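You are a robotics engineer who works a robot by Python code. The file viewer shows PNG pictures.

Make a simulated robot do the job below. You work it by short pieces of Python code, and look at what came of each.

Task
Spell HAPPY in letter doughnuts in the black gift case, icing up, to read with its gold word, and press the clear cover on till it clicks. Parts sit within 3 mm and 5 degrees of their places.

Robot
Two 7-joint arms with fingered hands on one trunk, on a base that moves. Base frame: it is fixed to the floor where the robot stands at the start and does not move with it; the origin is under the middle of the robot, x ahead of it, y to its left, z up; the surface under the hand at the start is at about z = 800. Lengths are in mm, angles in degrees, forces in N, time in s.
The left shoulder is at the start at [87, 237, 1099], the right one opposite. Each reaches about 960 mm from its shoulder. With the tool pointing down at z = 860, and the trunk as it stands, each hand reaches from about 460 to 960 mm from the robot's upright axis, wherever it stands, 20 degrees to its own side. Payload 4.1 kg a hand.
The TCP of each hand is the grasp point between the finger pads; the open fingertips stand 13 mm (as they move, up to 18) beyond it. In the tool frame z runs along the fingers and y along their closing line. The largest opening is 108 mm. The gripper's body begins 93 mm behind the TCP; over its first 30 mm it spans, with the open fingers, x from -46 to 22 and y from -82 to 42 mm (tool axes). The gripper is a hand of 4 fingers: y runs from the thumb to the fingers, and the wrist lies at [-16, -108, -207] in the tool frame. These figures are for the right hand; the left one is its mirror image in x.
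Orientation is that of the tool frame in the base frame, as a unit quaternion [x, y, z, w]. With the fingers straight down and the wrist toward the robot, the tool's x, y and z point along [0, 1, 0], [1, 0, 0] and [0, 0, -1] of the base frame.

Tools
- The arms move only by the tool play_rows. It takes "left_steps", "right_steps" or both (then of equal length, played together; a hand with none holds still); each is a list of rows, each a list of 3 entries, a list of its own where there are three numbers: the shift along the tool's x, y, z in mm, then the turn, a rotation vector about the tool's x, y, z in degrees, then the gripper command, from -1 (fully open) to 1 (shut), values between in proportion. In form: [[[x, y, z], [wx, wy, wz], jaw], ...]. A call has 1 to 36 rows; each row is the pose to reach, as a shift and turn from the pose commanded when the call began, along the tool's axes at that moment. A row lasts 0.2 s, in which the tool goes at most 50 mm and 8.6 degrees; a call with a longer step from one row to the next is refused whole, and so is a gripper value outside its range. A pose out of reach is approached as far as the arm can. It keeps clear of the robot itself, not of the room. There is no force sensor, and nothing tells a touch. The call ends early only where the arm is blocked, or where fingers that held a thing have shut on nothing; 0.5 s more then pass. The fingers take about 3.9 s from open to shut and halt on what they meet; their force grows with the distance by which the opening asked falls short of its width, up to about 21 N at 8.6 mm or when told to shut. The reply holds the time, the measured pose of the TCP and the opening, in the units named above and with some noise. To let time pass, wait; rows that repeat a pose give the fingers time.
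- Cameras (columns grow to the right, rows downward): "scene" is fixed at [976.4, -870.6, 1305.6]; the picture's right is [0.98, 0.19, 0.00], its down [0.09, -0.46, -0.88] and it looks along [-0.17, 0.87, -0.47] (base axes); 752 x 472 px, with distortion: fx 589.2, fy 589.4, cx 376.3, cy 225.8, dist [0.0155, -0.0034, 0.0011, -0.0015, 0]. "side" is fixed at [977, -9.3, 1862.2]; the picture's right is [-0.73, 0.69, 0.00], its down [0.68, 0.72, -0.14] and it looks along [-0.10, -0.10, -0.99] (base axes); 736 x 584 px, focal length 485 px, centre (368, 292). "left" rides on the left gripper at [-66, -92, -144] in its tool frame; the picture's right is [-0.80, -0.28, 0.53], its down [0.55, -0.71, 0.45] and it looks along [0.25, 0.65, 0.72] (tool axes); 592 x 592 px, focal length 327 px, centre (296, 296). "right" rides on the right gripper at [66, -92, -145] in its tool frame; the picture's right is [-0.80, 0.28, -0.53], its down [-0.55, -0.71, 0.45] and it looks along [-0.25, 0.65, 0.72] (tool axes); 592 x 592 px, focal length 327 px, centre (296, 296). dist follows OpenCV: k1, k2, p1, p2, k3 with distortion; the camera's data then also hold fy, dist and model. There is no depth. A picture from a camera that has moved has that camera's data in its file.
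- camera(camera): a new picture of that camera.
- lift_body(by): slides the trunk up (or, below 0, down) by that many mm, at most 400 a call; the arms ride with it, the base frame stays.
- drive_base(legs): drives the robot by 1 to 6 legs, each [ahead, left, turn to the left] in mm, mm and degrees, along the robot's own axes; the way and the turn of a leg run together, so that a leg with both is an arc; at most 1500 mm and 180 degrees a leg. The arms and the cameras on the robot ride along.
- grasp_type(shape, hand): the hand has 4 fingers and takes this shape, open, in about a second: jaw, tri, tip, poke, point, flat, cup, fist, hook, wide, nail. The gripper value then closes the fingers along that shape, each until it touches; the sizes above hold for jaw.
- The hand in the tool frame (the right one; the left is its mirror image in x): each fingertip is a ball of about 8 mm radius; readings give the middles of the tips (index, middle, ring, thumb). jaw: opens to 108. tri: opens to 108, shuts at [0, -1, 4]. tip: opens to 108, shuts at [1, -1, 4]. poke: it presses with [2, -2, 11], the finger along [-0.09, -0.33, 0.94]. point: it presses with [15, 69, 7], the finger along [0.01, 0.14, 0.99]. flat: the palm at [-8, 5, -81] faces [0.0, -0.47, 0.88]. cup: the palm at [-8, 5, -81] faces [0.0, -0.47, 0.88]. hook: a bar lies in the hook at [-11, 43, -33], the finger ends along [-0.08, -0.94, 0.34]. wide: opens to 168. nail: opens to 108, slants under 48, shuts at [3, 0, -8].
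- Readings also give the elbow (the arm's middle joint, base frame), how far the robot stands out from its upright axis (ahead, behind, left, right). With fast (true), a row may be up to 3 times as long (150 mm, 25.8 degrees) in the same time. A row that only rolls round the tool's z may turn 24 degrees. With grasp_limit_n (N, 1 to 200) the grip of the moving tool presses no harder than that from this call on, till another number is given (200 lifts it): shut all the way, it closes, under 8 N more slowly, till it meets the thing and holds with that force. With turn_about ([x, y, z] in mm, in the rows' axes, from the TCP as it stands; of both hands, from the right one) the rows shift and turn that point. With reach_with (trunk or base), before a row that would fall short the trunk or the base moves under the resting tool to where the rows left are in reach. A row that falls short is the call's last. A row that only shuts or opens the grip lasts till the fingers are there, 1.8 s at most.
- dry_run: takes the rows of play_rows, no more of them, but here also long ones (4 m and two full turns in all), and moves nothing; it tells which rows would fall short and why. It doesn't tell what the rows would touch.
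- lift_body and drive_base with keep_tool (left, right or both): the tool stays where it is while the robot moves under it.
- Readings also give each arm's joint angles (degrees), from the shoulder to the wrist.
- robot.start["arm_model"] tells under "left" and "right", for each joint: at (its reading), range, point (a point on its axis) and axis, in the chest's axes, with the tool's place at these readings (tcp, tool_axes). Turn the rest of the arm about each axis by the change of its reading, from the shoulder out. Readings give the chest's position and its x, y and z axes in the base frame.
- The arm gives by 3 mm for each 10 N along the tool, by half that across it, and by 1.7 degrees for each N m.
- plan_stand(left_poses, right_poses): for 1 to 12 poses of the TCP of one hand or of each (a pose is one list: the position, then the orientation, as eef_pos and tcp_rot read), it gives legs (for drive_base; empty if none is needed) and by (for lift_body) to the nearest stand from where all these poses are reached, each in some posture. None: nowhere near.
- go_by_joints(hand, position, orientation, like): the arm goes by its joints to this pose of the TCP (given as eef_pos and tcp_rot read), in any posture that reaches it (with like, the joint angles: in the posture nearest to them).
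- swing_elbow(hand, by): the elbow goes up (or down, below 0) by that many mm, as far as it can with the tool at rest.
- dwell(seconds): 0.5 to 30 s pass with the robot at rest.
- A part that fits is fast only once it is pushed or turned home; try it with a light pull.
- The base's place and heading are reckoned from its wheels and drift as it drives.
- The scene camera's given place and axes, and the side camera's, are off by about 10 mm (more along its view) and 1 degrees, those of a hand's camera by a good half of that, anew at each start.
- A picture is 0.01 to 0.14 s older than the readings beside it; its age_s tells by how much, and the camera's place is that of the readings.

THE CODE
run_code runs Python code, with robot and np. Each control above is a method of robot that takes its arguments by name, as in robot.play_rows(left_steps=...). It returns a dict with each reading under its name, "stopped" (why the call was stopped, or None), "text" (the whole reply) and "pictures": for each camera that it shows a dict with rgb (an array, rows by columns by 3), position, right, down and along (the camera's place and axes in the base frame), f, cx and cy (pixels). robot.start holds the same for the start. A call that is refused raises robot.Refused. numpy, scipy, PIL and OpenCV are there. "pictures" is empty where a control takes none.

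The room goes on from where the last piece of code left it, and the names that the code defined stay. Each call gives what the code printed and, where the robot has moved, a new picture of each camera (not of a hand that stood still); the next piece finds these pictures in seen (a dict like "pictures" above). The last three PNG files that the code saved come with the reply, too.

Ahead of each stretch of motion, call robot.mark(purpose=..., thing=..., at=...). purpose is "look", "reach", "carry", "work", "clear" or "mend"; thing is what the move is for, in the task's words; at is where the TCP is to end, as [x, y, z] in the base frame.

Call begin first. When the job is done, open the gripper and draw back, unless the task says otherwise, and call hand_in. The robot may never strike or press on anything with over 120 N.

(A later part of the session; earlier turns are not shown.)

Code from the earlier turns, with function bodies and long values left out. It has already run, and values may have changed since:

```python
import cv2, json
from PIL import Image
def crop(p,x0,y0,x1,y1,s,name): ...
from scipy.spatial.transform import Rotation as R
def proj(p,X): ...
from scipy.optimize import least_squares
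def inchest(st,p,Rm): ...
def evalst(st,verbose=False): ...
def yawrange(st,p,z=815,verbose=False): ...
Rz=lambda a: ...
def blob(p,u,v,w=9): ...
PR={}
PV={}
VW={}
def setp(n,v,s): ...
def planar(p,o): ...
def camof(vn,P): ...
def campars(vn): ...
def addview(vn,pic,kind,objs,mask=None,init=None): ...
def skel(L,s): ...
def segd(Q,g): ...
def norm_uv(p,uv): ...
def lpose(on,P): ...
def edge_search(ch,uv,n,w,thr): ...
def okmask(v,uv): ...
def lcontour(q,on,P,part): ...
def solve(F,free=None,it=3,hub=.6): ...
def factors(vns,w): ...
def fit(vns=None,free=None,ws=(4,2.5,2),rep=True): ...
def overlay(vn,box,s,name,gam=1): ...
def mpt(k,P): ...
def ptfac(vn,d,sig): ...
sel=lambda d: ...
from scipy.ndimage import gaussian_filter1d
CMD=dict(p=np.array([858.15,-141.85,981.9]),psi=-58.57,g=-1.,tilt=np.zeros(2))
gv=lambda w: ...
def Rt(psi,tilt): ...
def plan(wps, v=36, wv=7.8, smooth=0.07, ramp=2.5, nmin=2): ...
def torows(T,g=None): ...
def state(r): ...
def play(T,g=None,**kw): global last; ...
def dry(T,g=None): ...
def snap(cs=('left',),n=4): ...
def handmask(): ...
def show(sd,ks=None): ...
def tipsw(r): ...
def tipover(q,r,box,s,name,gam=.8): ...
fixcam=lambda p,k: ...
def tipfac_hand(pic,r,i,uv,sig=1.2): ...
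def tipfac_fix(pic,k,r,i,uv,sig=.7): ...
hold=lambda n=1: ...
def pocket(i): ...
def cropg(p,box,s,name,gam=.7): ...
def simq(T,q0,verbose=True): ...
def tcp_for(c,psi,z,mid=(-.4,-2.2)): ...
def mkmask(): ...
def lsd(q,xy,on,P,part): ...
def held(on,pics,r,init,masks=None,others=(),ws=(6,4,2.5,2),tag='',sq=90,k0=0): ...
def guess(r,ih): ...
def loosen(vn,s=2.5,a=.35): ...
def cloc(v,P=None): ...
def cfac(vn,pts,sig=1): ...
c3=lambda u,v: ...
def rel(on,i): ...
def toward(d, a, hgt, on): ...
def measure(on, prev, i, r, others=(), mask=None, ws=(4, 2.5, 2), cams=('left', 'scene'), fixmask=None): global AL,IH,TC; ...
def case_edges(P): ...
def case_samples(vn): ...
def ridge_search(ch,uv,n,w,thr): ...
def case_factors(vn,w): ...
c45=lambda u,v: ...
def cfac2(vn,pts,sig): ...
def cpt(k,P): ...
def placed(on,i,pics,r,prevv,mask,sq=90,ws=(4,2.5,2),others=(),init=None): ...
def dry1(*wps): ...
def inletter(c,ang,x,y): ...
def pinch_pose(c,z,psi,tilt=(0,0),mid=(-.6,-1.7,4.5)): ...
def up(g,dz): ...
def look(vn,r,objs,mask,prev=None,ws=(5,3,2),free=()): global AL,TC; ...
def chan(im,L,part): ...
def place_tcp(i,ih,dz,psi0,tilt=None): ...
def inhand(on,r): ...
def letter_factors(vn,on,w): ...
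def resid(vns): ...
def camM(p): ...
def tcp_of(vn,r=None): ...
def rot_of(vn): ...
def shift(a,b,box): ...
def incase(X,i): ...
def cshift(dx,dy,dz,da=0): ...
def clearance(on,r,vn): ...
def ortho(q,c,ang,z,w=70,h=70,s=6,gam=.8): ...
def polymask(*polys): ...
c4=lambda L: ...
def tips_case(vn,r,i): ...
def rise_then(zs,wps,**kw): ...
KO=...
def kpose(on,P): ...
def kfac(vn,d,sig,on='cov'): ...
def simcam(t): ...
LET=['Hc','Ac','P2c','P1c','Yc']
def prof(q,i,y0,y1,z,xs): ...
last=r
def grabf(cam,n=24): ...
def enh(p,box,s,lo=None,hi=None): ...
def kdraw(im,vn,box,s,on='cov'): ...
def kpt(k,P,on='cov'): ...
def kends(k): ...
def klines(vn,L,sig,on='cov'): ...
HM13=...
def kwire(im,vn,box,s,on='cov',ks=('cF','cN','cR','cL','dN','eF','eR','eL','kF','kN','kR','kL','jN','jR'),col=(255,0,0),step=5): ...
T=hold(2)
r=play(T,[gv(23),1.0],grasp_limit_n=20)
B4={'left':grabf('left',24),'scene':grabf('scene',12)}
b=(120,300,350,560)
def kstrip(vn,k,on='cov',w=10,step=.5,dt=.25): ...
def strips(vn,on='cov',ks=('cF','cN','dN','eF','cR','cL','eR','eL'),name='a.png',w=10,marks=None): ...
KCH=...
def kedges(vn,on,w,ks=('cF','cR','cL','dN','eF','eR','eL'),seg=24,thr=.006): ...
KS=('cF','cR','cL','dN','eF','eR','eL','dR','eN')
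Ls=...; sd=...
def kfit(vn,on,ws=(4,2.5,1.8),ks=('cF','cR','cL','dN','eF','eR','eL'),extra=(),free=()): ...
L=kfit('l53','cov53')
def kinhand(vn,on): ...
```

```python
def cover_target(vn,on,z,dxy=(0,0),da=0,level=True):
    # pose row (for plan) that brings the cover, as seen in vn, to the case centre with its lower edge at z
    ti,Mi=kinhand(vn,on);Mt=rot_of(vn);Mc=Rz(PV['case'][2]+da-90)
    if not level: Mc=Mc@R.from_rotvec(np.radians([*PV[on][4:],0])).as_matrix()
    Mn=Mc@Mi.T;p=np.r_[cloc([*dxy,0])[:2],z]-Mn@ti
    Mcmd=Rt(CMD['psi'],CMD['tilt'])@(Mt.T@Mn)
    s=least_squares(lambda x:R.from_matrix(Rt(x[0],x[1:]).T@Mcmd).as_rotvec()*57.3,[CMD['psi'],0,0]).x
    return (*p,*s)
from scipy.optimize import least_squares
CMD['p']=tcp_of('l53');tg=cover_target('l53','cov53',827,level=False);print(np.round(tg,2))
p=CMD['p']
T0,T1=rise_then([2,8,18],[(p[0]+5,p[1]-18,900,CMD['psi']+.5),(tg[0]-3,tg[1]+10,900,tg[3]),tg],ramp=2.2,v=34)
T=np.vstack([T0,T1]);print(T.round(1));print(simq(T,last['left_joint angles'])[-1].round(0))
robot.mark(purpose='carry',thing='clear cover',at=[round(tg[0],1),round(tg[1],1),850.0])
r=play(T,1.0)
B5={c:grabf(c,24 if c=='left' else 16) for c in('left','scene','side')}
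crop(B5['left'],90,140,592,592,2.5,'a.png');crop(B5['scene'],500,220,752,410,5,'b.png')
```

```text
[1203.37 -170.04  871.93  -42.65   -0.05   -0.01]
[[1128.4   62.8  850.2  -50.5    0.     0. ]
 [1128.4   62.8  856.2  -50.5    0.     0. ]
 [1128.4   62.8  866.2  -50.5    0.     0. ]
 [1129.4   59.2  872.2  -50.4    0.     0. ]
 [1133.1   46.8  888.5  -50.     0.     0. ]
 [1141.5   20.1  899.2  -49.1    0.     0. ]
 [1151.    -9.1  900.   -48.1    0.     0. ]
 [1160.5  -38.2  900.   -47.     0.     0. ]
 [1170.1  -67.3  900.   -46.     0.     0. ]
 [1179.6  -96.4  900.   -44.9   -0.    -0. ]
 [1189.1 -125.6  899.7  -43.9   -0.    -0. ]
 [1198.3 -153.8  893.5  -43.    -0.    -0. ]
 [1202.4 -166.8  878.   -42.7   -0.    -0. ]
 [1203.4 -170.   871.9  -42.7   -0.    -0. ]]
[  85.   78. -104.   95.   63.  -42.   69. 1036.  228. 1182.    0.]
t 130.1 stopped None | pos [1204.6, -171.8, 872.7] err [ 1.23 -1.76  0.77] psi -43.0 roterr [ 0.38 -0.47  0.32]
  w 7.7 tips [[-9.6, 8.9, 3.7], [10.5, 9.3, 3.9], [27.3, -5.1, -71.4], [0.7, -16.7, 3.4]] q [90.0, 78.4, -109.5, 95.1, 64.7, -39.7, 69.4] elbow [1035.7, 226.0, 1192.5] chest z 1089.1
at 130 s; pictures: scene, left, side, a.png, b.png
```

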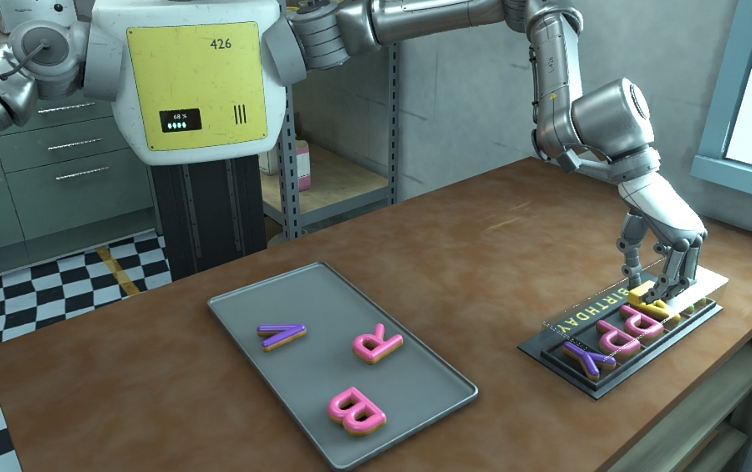

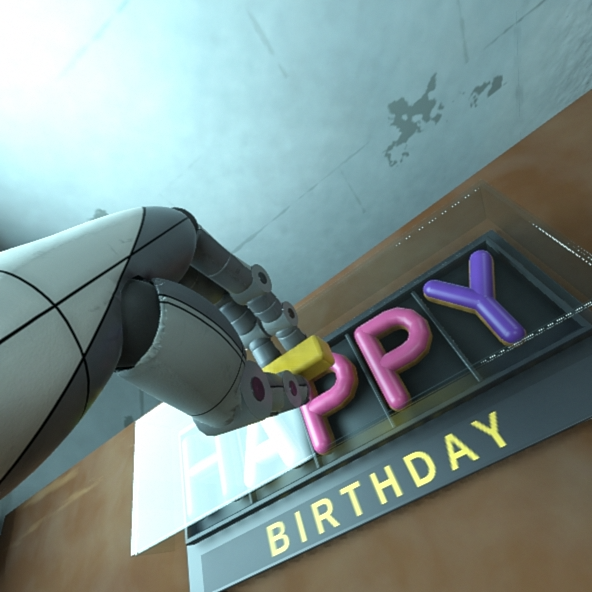

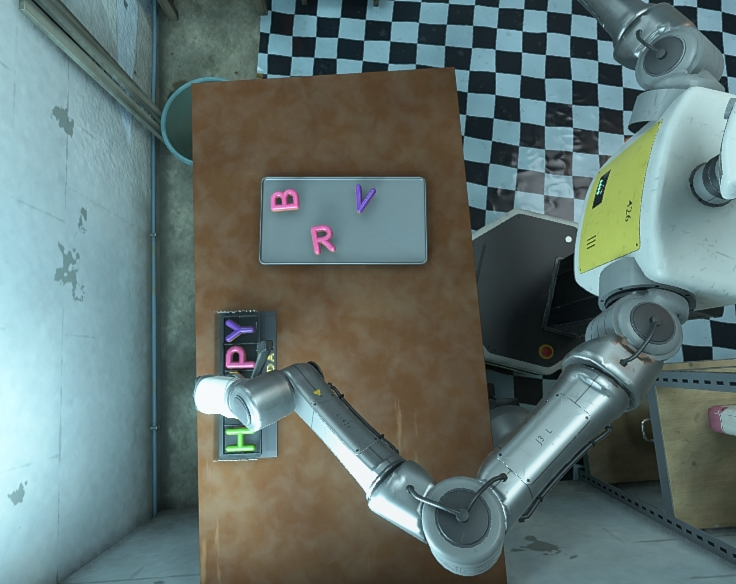

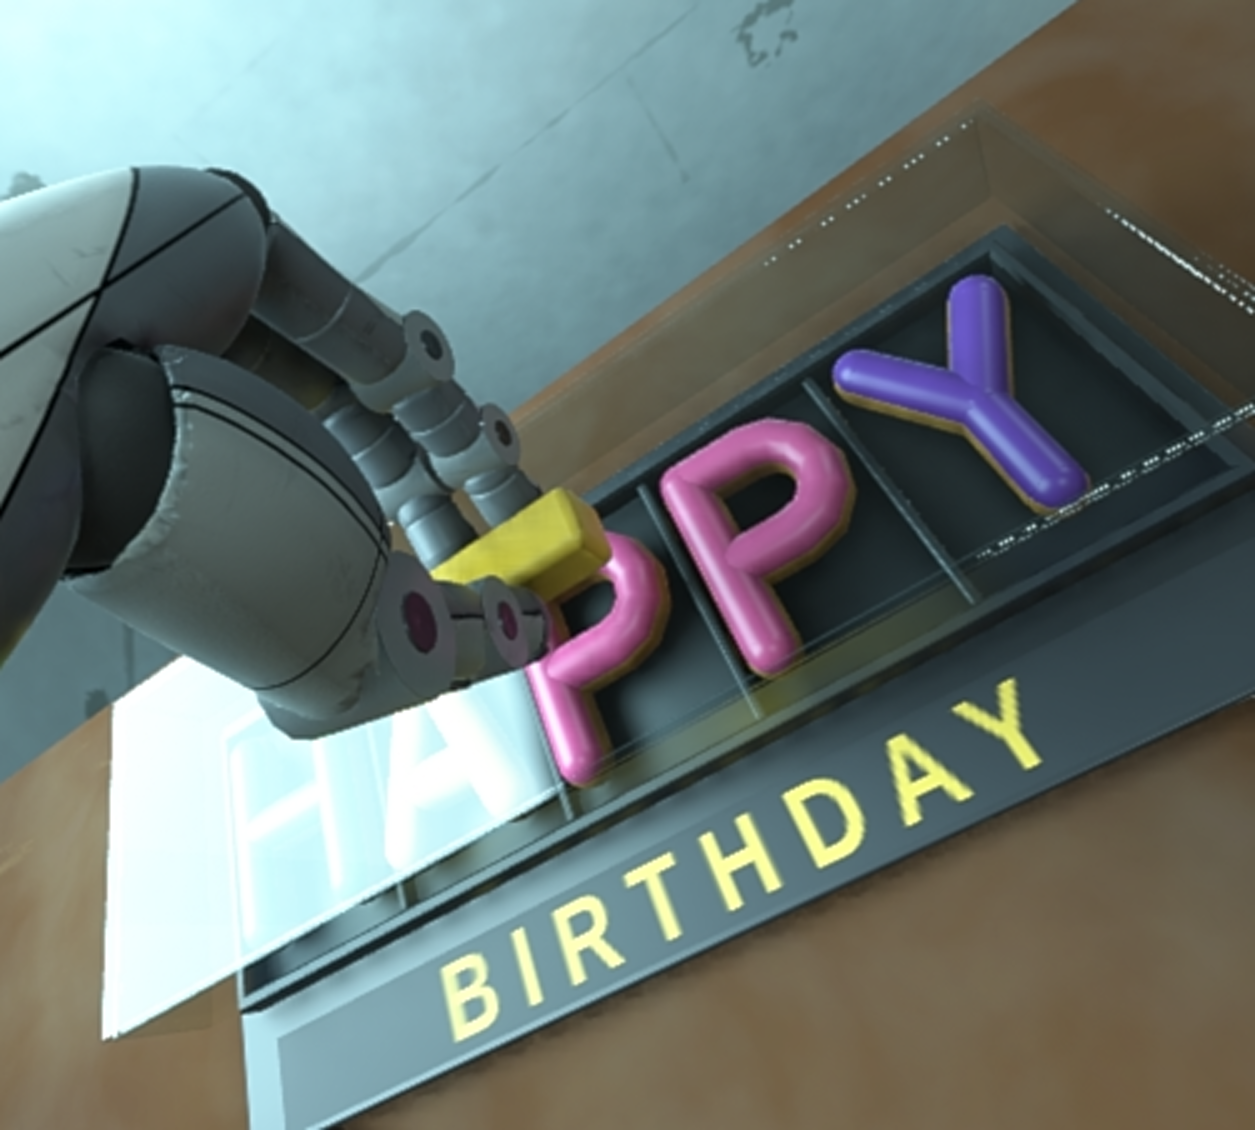

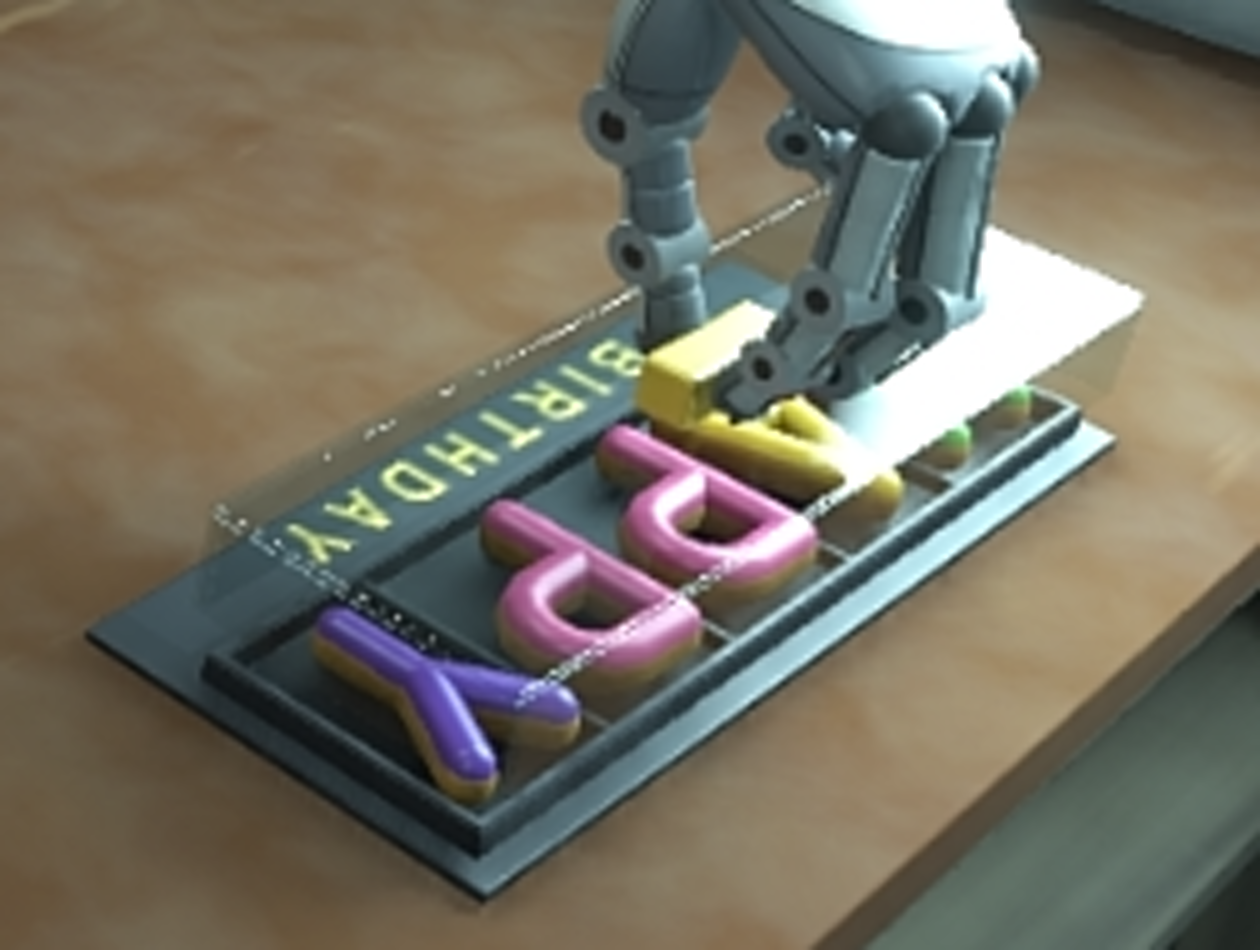

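```python
KN=polymask([(258,366),(314,331),(328,338),(338,363),(310,386),(280,385)])
GL=polymask([(128,420),(165,398),(305,400),(316,458),(130,560)])
addview('l54',B5['left'],'left',['case','P2c','P1c','Yc'],HM13|KN|GL);loosen('l54',1.5,.2);PV['vl54']=PV['vl53'].copy()
sd=fit(['l54'],['vl54'],ws=(4,2.5,2));print(PV['vl54'],sd,'tcp',tcp_of('l54'),r['left_eef_pos'])
overlay('l54',(150,190,592,592),3,'a.png',gam=.7)
def kguess(vn,on,pvn,pon):
    ti,Mi=kinhand(pvn,pon);Mt=rot_of(vn);t=tcp_of(vn)+Mt@ti;M=Mt@Mi;a=np.degrees(np.arctan2(M[1,1],M[0,1]));w=np.degrees(R.from_matrix(Rz(a-90).T@M).as_rotvec())
    setp(on,[t[0],t[1],a,t[2],w[0],w[1]],[2,2,1.5,2,2,2]);print('guess',PV[on])
def krel(on):
    t,M=kpose(on,PV);print(on,'right,up,height',incase(t,2),'angle %.2f'%(PV[on][2]-PV['case'][2]),'tilt',PV[on][4:])
kguess('l54','cov54','l53','cov53');krel('cov54')
VW['l54']['mask']=HM13|KN
L=kfit('l54','cov54',ks=('cF','cR','cL','eF','eR'));krel('cov54');strips('l54','cov54',marks=L,name='b.png')
print(kinhand('l54','cov54'))
addview('sc54',B5['scene'],'scene',['case']);addview('si54',B5['side'],'side',['case'])
b=(510,240,740,410);Image.fromarray(kwire(enh(B5['scene'],b,6,0,170),'sc54',b,6,'cov54',ks=('cF','cN','cR','cL','dF','dR','dN'),step=8)).save('c.png')
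```

```text
l54/case:341:0.46 l54/P2ci:100:0.39 l54/P1ci:196:0.51 l54/Yci:131:0.27
[ 1.95 -0.   -0.5  -0.14 -0.12  0.04] {'vl54': array([0.42, 0.39, 0.2 , 0.1 , 0.11, 0.04])} tcp [1202.81 -171.7   871.82] [1204.6, -171.8, 872.7]
guess [1200.51 -168.7   -41.82  826.91   -0.56    0.01]
cov54 right,up,height [ 1.54  0.53 22.01] angle 0.30 tilt [-0.56  0.01]
cov54 [1199.53 -169.05  -42.29  826.78   -0.79   -0.96] sd [0.13 0.38 0.15 0.25 0.22 0.2 ] n 70 med 0.09
cov54 right,up,height [ 2.46  0.03 21.88] angle -0.17 tilt [-0.79 -0.96]
(array([-0.1 , -4.02, 45.06]), array([[-1.  ,  0.01,  0.01],
       [ 0.01,  1.  ,  0.01],
       [-0.01,  0.01, -1.  ]]))
at 130 s; pictures: a.png, b.png, c.png
```

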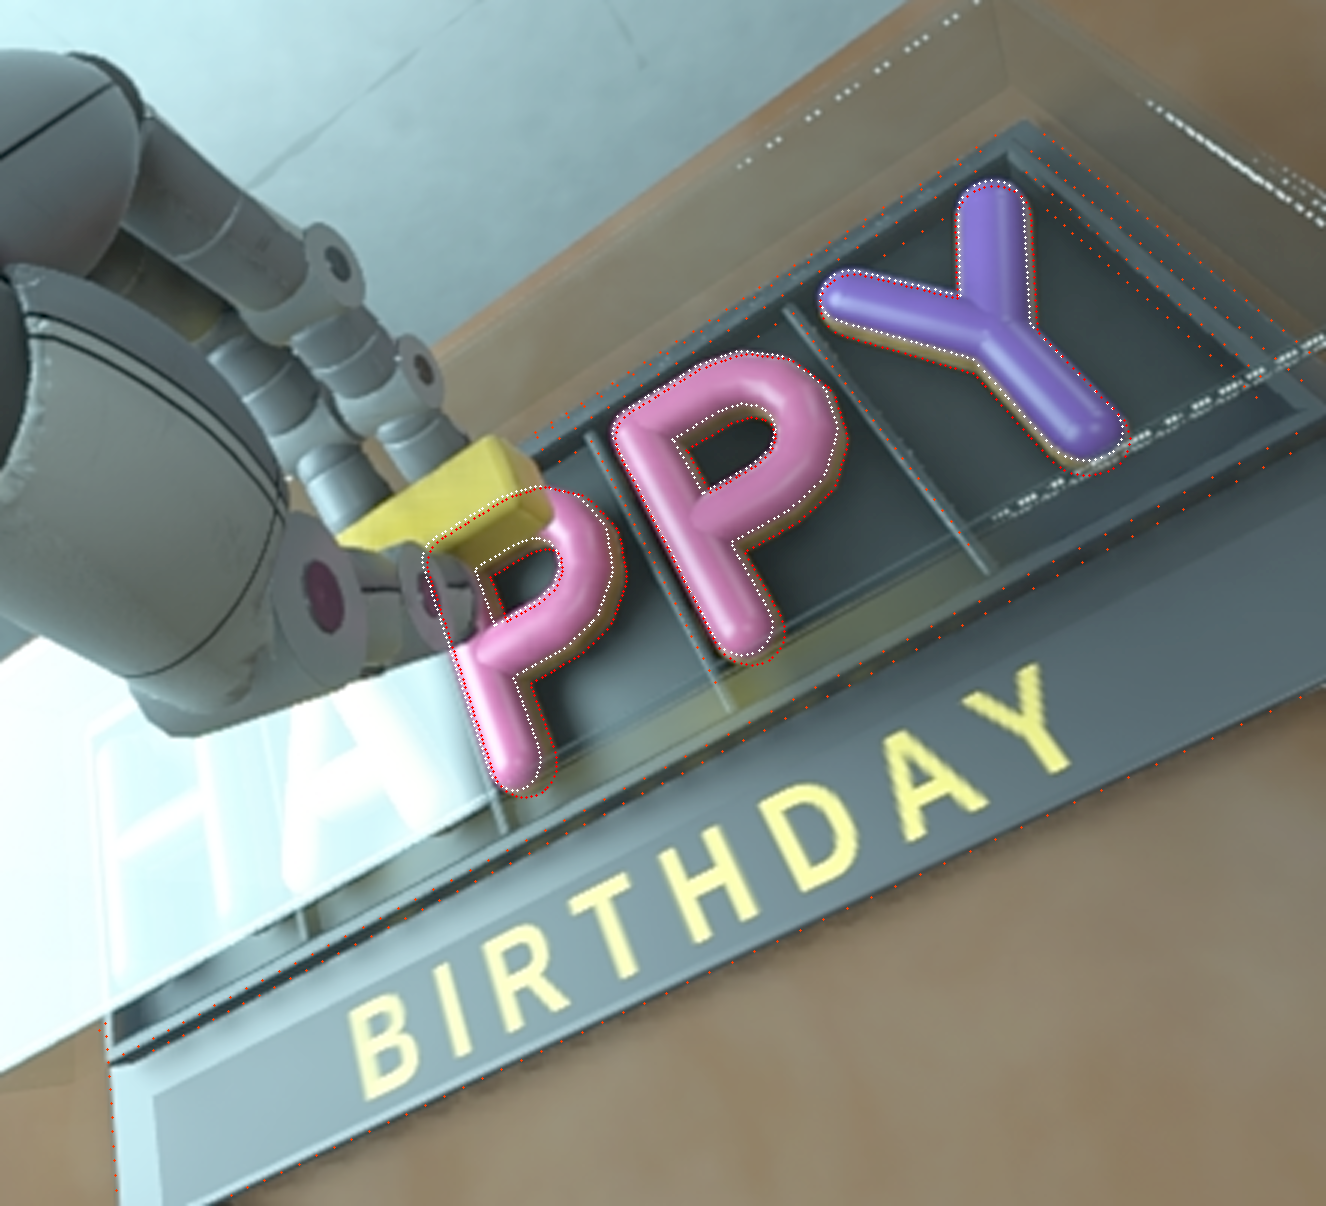

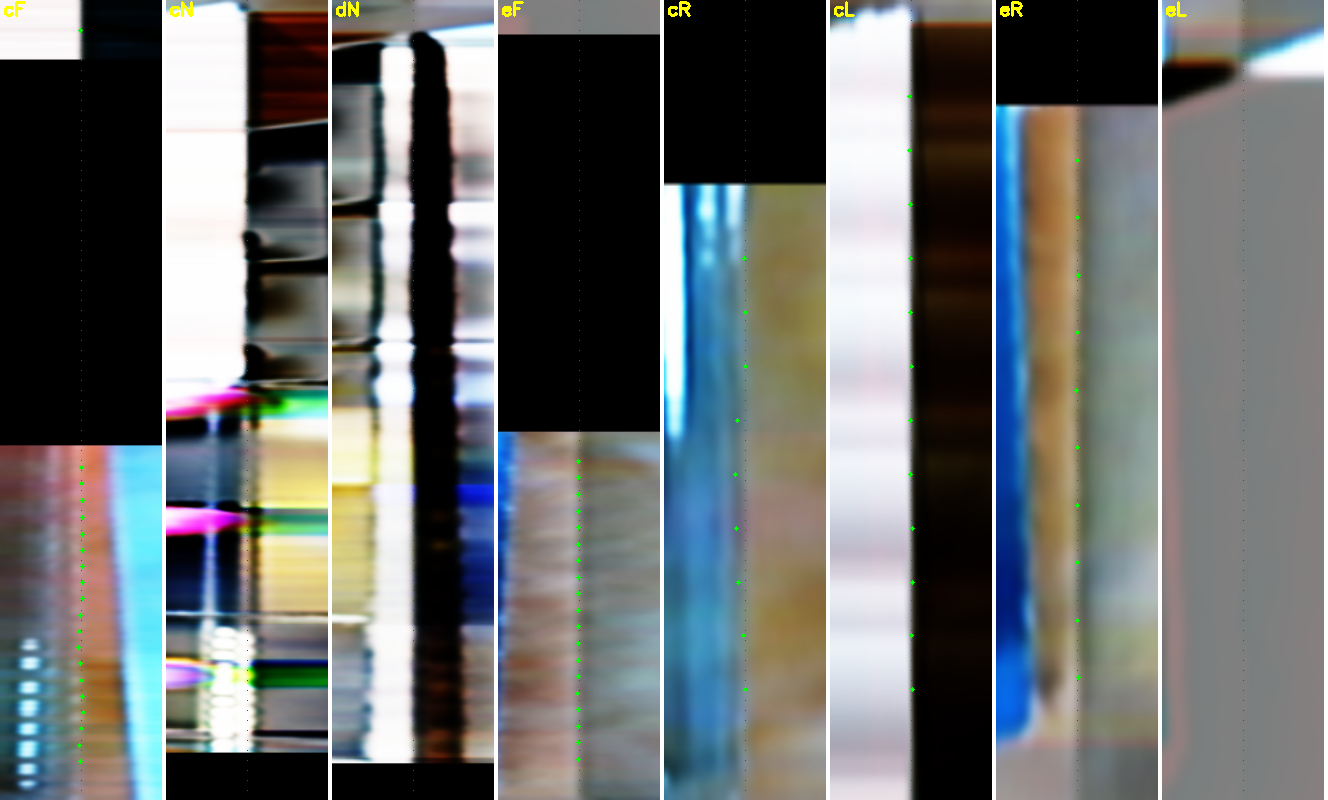

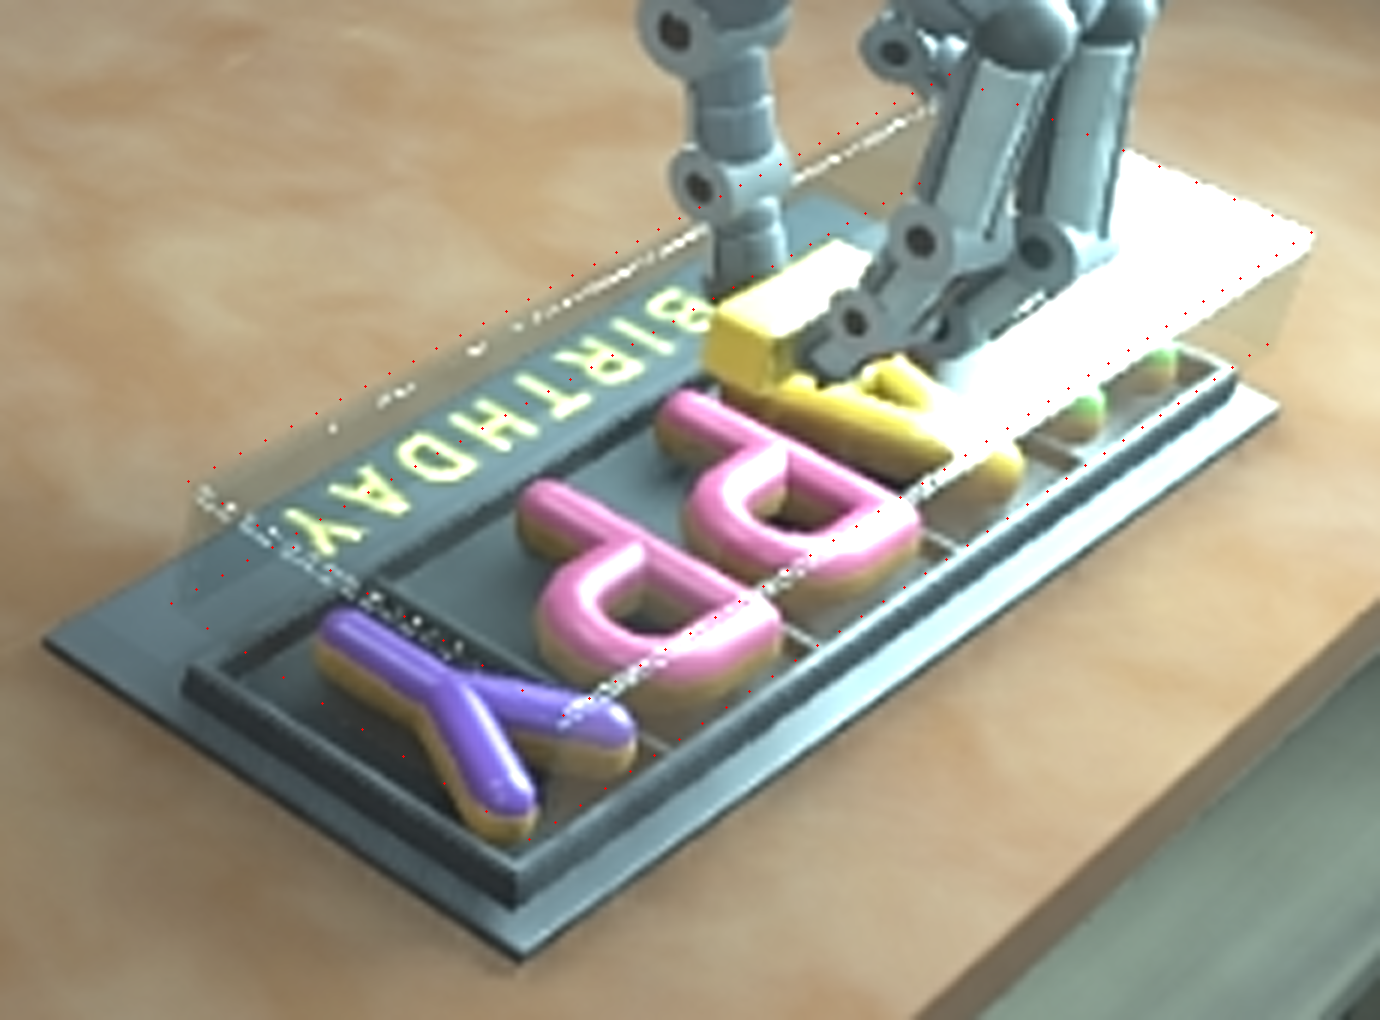

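```python
KCH['cN']=(0,0,0)
def cNglare(vn,on,w):
    S,ok,uv,nn,ss=kstrip(vn,'cN',on,w+1.5);ok&=(S[:,:4,2].min(1)>215)&(S[:,-4:,:].max((1,2))<150);lum=S[...,1];g=lum[:,:-4]-lum[:,4:];tt=ss[2:-2];pts=[]
    for i in range(10,len(uv)-34,24):
        if ok[i:i+24].mean()<.8: continue
        m=np.median(g[i:i+24],0);j=m.argmax();wt=np.clip(m-.5*m[j],0,None)*(np.abs(tt-tt[j])<1.3);pts.append(uv[i:i+24].mean(0)+nn*(wt@tt)/wt.sum())
    return np.array(pts),nn
pts,nn=cNglare('l52','cov',2);S,ok,uv,nn,ss=kstrip('l52','cN','cov');CNO=np.mean((pts-uv[0])@nn);print('cN glare offset',CNO,len(pts))
def kfit2(vn,on,ks=('cF','cR','cL','eF','eR'),ws=(3,2,1.8)):
    kfit(vn,on,ws=ws,ks=ks);pts,nn=cNglare(vn,on,2)
    L=kfit(vn,on,ws=(1.8,),ks=ks,extra=[klines(vn,{'cN':pts-CNO*nn},.5,on)] if len(pts) else []);L['cN']=pts;krel(on);return L
L=kfit2('l54','cov54')
CMD['p']=tcp_of('l54');tg=cover_target('l54','cov54',817.7);print(np.round(tg,2),CMD)
T=plan([tg],v=4,ramp=1.5);print(T.round(2))
r=play(T,1.0)
B6={c:grabf(c,24 if c=='left' else 16) for c in('left','scene','side')}
def kstep(B,n,pn,objs=('case','P2c','P1c','Yc'),ks=('cF','cR','cL')):
    vn,on='l%d'%n,'cov%d'%n
    addview(vn,B['left'],'left',list(objs),HM13|KN|GL);loosen(vn,1.5,.2);PV['v'+vn]=PV['vl%d'%pn].copy()
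    fit([vn],['v'+vn],ws=(4,2.5,2));print(PV['v'+vn],'tcp',tcp_of(vn),last['left_eef_pos'])
    kguess(vn,on,'l%d'%pn,'cov%d'%pn);krel(on);VW[vn]['mask']=HM13|KN
    addview('sc%d'%n,B['scene'],'scene',['case']);addview('si%d'%n,B['side'],'side',['case'])
    L=kfit2(vn,on,ks);print(kinhand(vn,on)[0]);return L
L=kstep(B6,55,54);strips('l55','cov55',marks=L,name='b.png')
b=(400,170,592,390);Image.fromarray(enh(B6['left'],b,6,10,130)).save('a.png')
b=(510,240,740,410);Image.fromarray(kwire(enh(B6['scene'],b,6,0,170),'sc55',b,6,'cov55',ks=('cF','cN','cR','cL','dF','dR','dN'),step=8)).save('c.png')
```

```text
cN glare offset -0.8690175703835656 3
cov54 [1199.53 -169.03  -42.3   826.79   -0.79   -0.97] sd [0.13 0.38 0.15 0.25 0.22 0.2 ] n 70 med 0.09
cov54 [1199.43 -168.91  -42.25  826.82   -0.67   -0.99] sd [0.08 0.31 0.14 0.22 0.16 0.18] n 70 med 0.08
cov54 right,up,height [ 2.42 -0.14 21.93] angle -0.13 tilt [-0.67 -0.99]
[1203.63 -170.21  862.74  -42.53   -0.7     0.99] {'p': array([1202.81, -171.7 ,  871.82]), 'psi': np.float64(-42.65426992139454), 'g': 1.0, 'tilt': array([-0.05, -0.01])}
[[1202.91 -171.51  870.69  -42.64   -0.13    0.12]
 [1203.22 -170.95  867.28  -42.59   -0.38    0.49]
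 [1203.53 -170.39  863.88  -42.54   -0.62    0.86]
 [1203.63 -170.21  862.74  -42.53   -0.7     0.99]]
t 131.4 stopped None | pos [1205.5, -169.2, 863.0] err [1.87 1.01 0.26] psi -43.1 roterr [ 0.18 -0.09  0.55]
  w 8.4 tips [[-8.4, 8.7, 3.6], [11.1, 7.8, 4.6], [27.3, -5.1, -71.4], [0.5, -18.1, 2.9]] q [88.6, 78.3, -109.5, 95.6, 60.9, -39.8, 71.9] elbow [1035.0, 227.4, 1190.3] chest z 1089.1
l55/case:343:0.48 l55/P2ci:89:0.40 l55/P1ci:190:0.59 l55/Yci:119:0.31
[ 1.71 -0.38 -0.65 -0.11 -0.12  0.01] tcp [1203.45 -169.53  862.52] [1205.5, -169.2, 863.0]
guess [1201.12 -166.45  -42.22  817.47    0.08    0.19]
cov55 right,up,height [-0.53 -0.52 12.58] angle -0.10 tilt [0.08 0.19]
cov55 [1201.69 -166.29  -40.47  817.27    0.46    0.72] sd [0.14 0.5  0.22 0.33 0.27 0.27] n 43 med 0.13
cov55 [1201.61 -166.26  -40.39  817.25    0.52    0.75] sd [0.1  0.39 0.17 0.27 0.2  0.22] n 43 med 0.13
cov55 right,up,height [-1.   -0.29 12.35] angle 1.73 tilt [0.52 0.75]
[ 0.41 -3.96 45.25]
at 131 s; pictures: scene, left, side, b.png, a.png, c.png
```

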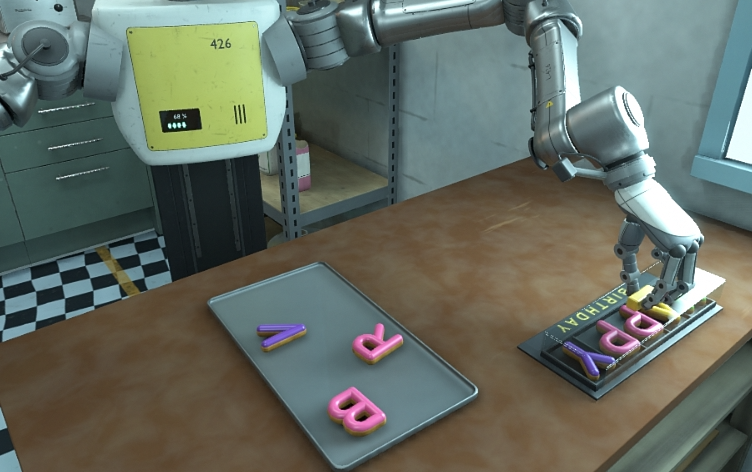

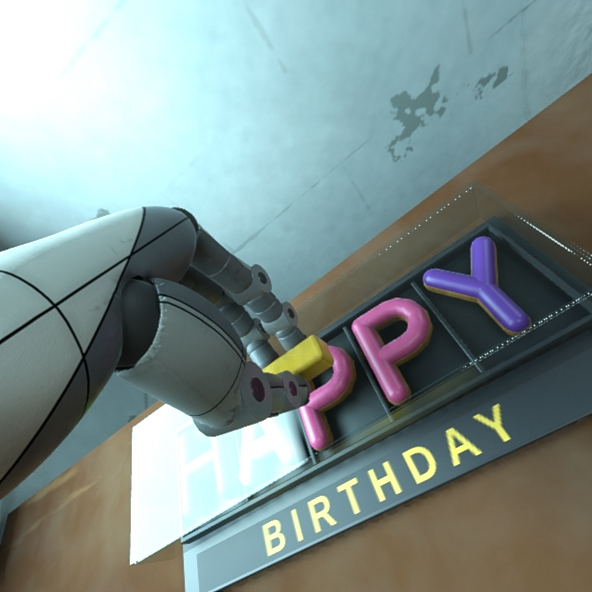

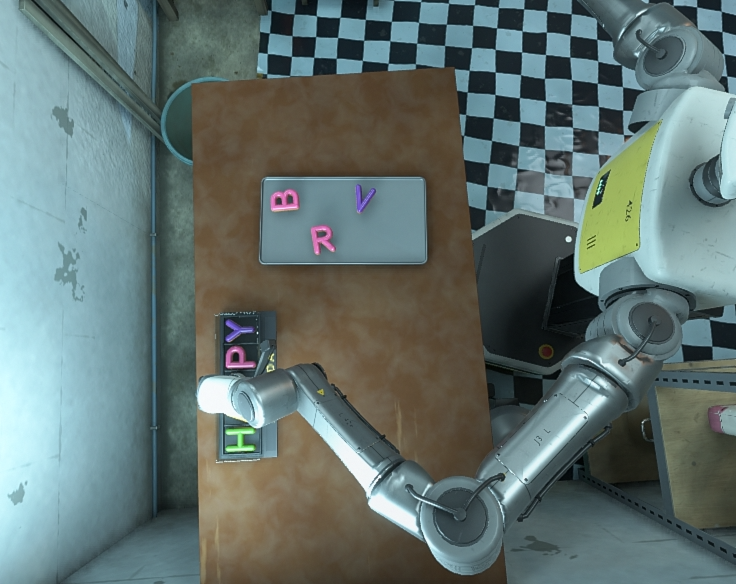

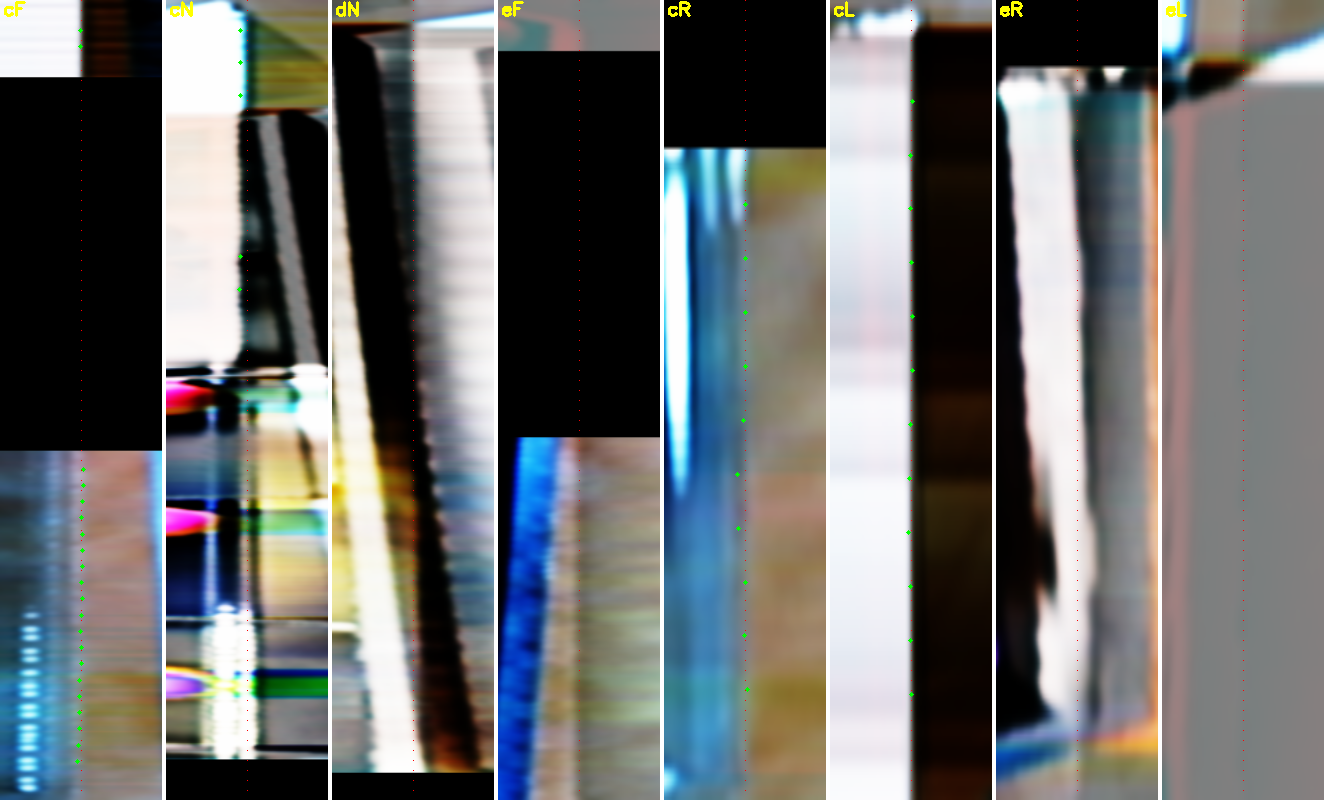

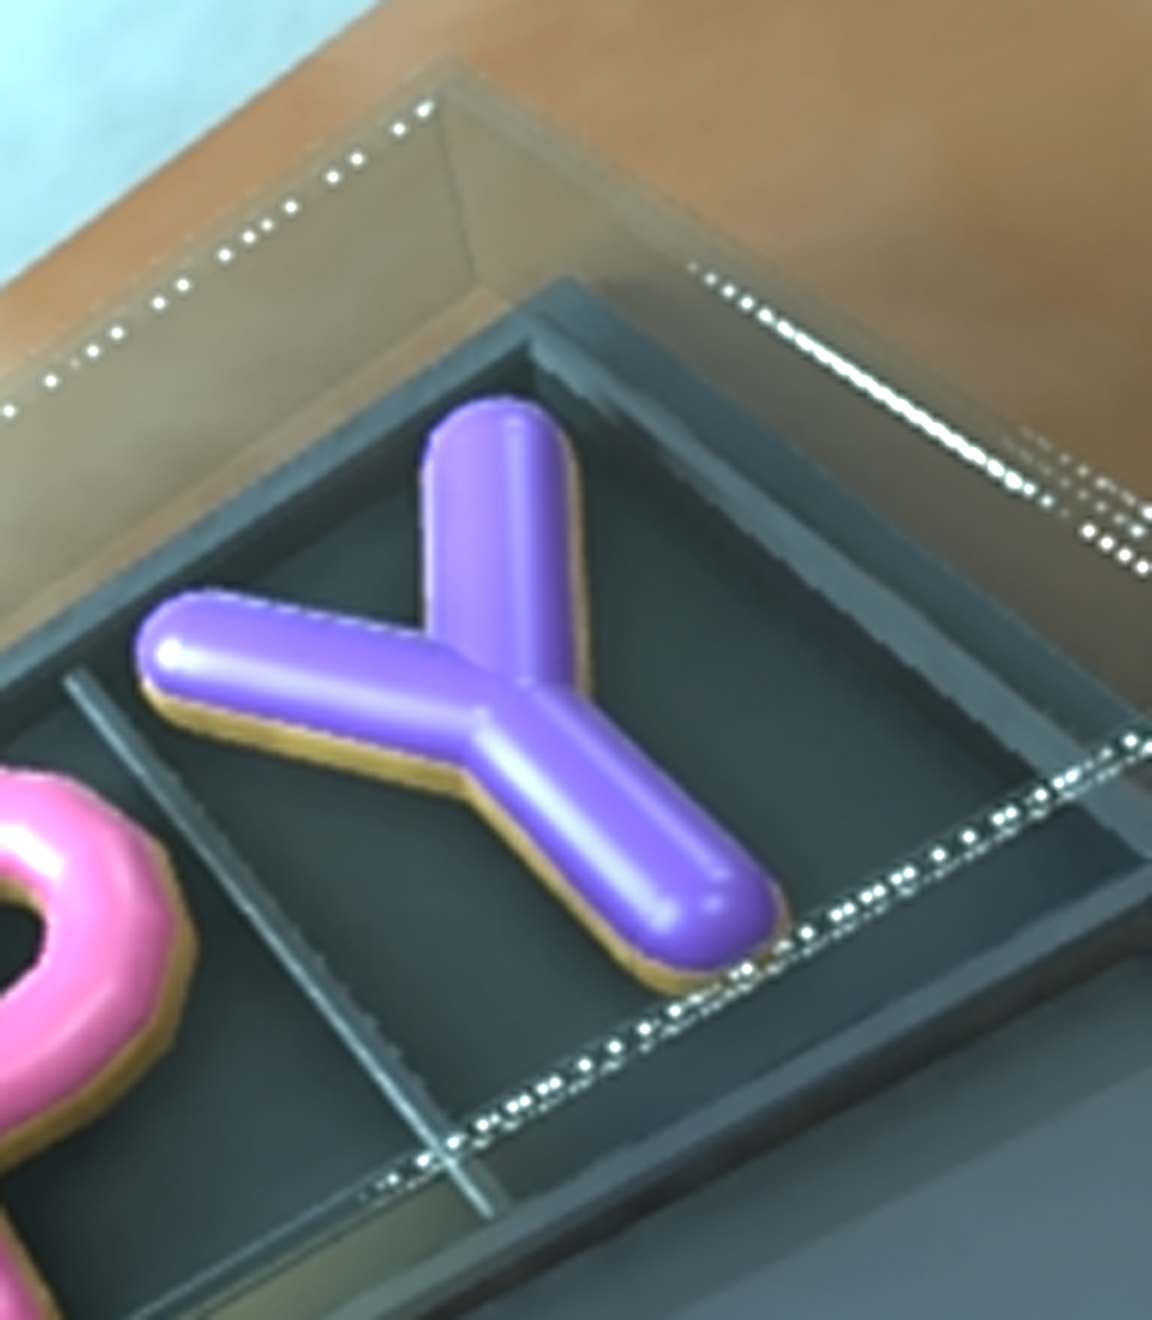

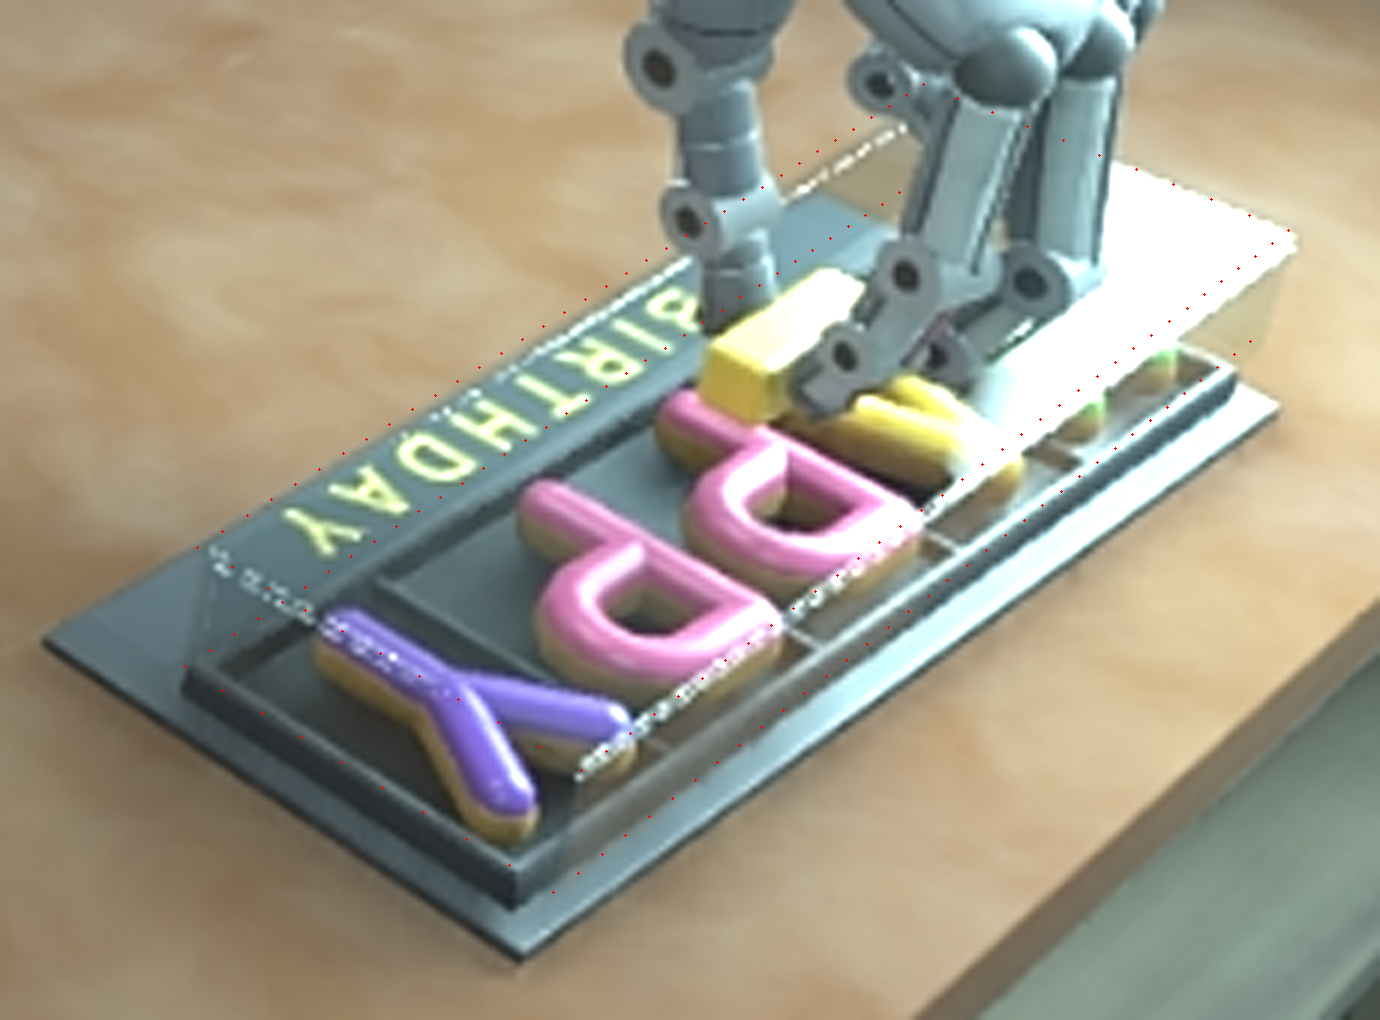

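```python
L=kfit2('l55','cov55',('cF','cR','cL','eF'),ws=(1.5,))
CMD['p']=tcp_of('l55');tg=cover_target('l55','cov55',816.2);print(np.round(tg,2),CMD)
T=plan([tg],v=4,wv=1.2,ramp=1.2);print(T.round(2))
r=play(T,1.0)
B7={c:grabf(c,24 if c=='left' else 16) for c in('left','scene','side')}
L=kstep(B7,56,55);strips('l56','cov56',marks=L,name='b.png')
b=(400,170,592,390);Image.fromarray(enh(B7['left'],b,5,10,130)).save('a.png')
b=(510,240,740,410);Image.fromarray(kwire(enh(B7['scene'],b,6,0,170),'sc56',b,6,'cov56',ks=('cF','cN','cR','cL','dF','dR','dN'),step=8)).save('c.png')
```

```text
cov55 [1201.64 -165.99  -40.57  817.44    0.15    0.56] sd [0.13 0.42 0.19 0.29 0.25 0.23] n 62 med 0.12
cov55 [1201.52 -165.91  -40.51  817.45    0.34    0.58] sd [0.08 0.33 0.15 0.24 0.16 0.19] n 62 med 0.12
cov55 right,up,height [-1.21 -0.6  12.55] angle 1.61 tilt [0.34 0.58]
[1203.48 -170.72  861.26  -44.14   -0.39    0.4 ] {'p': array([1203.45, -169.53,  862.52]), 'psi': np.float64(-42.525580685235305), 'g': 1.0, 'tilt': array([-0.7 ,  0.99])}
[[1203.46 -169.8   862.23  -42.89   -0.63    0.85]
 [1203.47 -170.45  861.54  -43.77   -0.46    0.53]
 [1203.48 -170.72  861.26  -44.14   -0.39    0.4 ]]
t 132.5 stopped None | pos [1204.8, -169.3, 861.3] err [1.32 1.42 0.04] psi -44.5 roterr [-0.12 -0.37  0.32]
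  w 7.8 tips [[-10.0, 8.4, 4.0], [13.7, 7.7, 3.8], [27.3, -5.1, -71.4], [1.0, -17.5, 3.4]] q [88.3, 78.4, -109.3, 95.2, 62.1, -38.0, 69.8] elbow [1035.7, 226.0, 1189.4] chest z 1089.1
l56/case:325:0.45 l56/P2ci:85:0.37 l56/P1ci:187:0.55 l56/Yci:128:0.29
[ 1.19  0.9   0.86 -0.07 -0.09 -0.02] tcp [1203.23 -170.52  861.25] [1204.8, -169.3, 861.3]
guess [1201.01 -167.26  -42.03  816.16    0.33   -0.14]
cov56 right,up,height [ 0.15 -0.07 11.27] angle 0.09 tilt [ 0.33 -0.14]
cov56 [1201.09 -167.4   -41.35  815.81    0.55    0.25] sd [0.13 0.49 0.23 0.33 0.28 0.28] n 44 med 0.15
cov56 [1201.02 -167.25  -41.39  815.9     0.72    0.19] sd [0.1  0.39 0.18 0.27 0.19 0.22] n 44 med 0.14
cov56 right,up,height [ 0.13 -0.06 11.01] angle 0.73 tilt [0.72 0.19]
[ 0.63 -4.27 45.31]
at 132 s; pictures: scene, side, b.png, a.png, c.png
```

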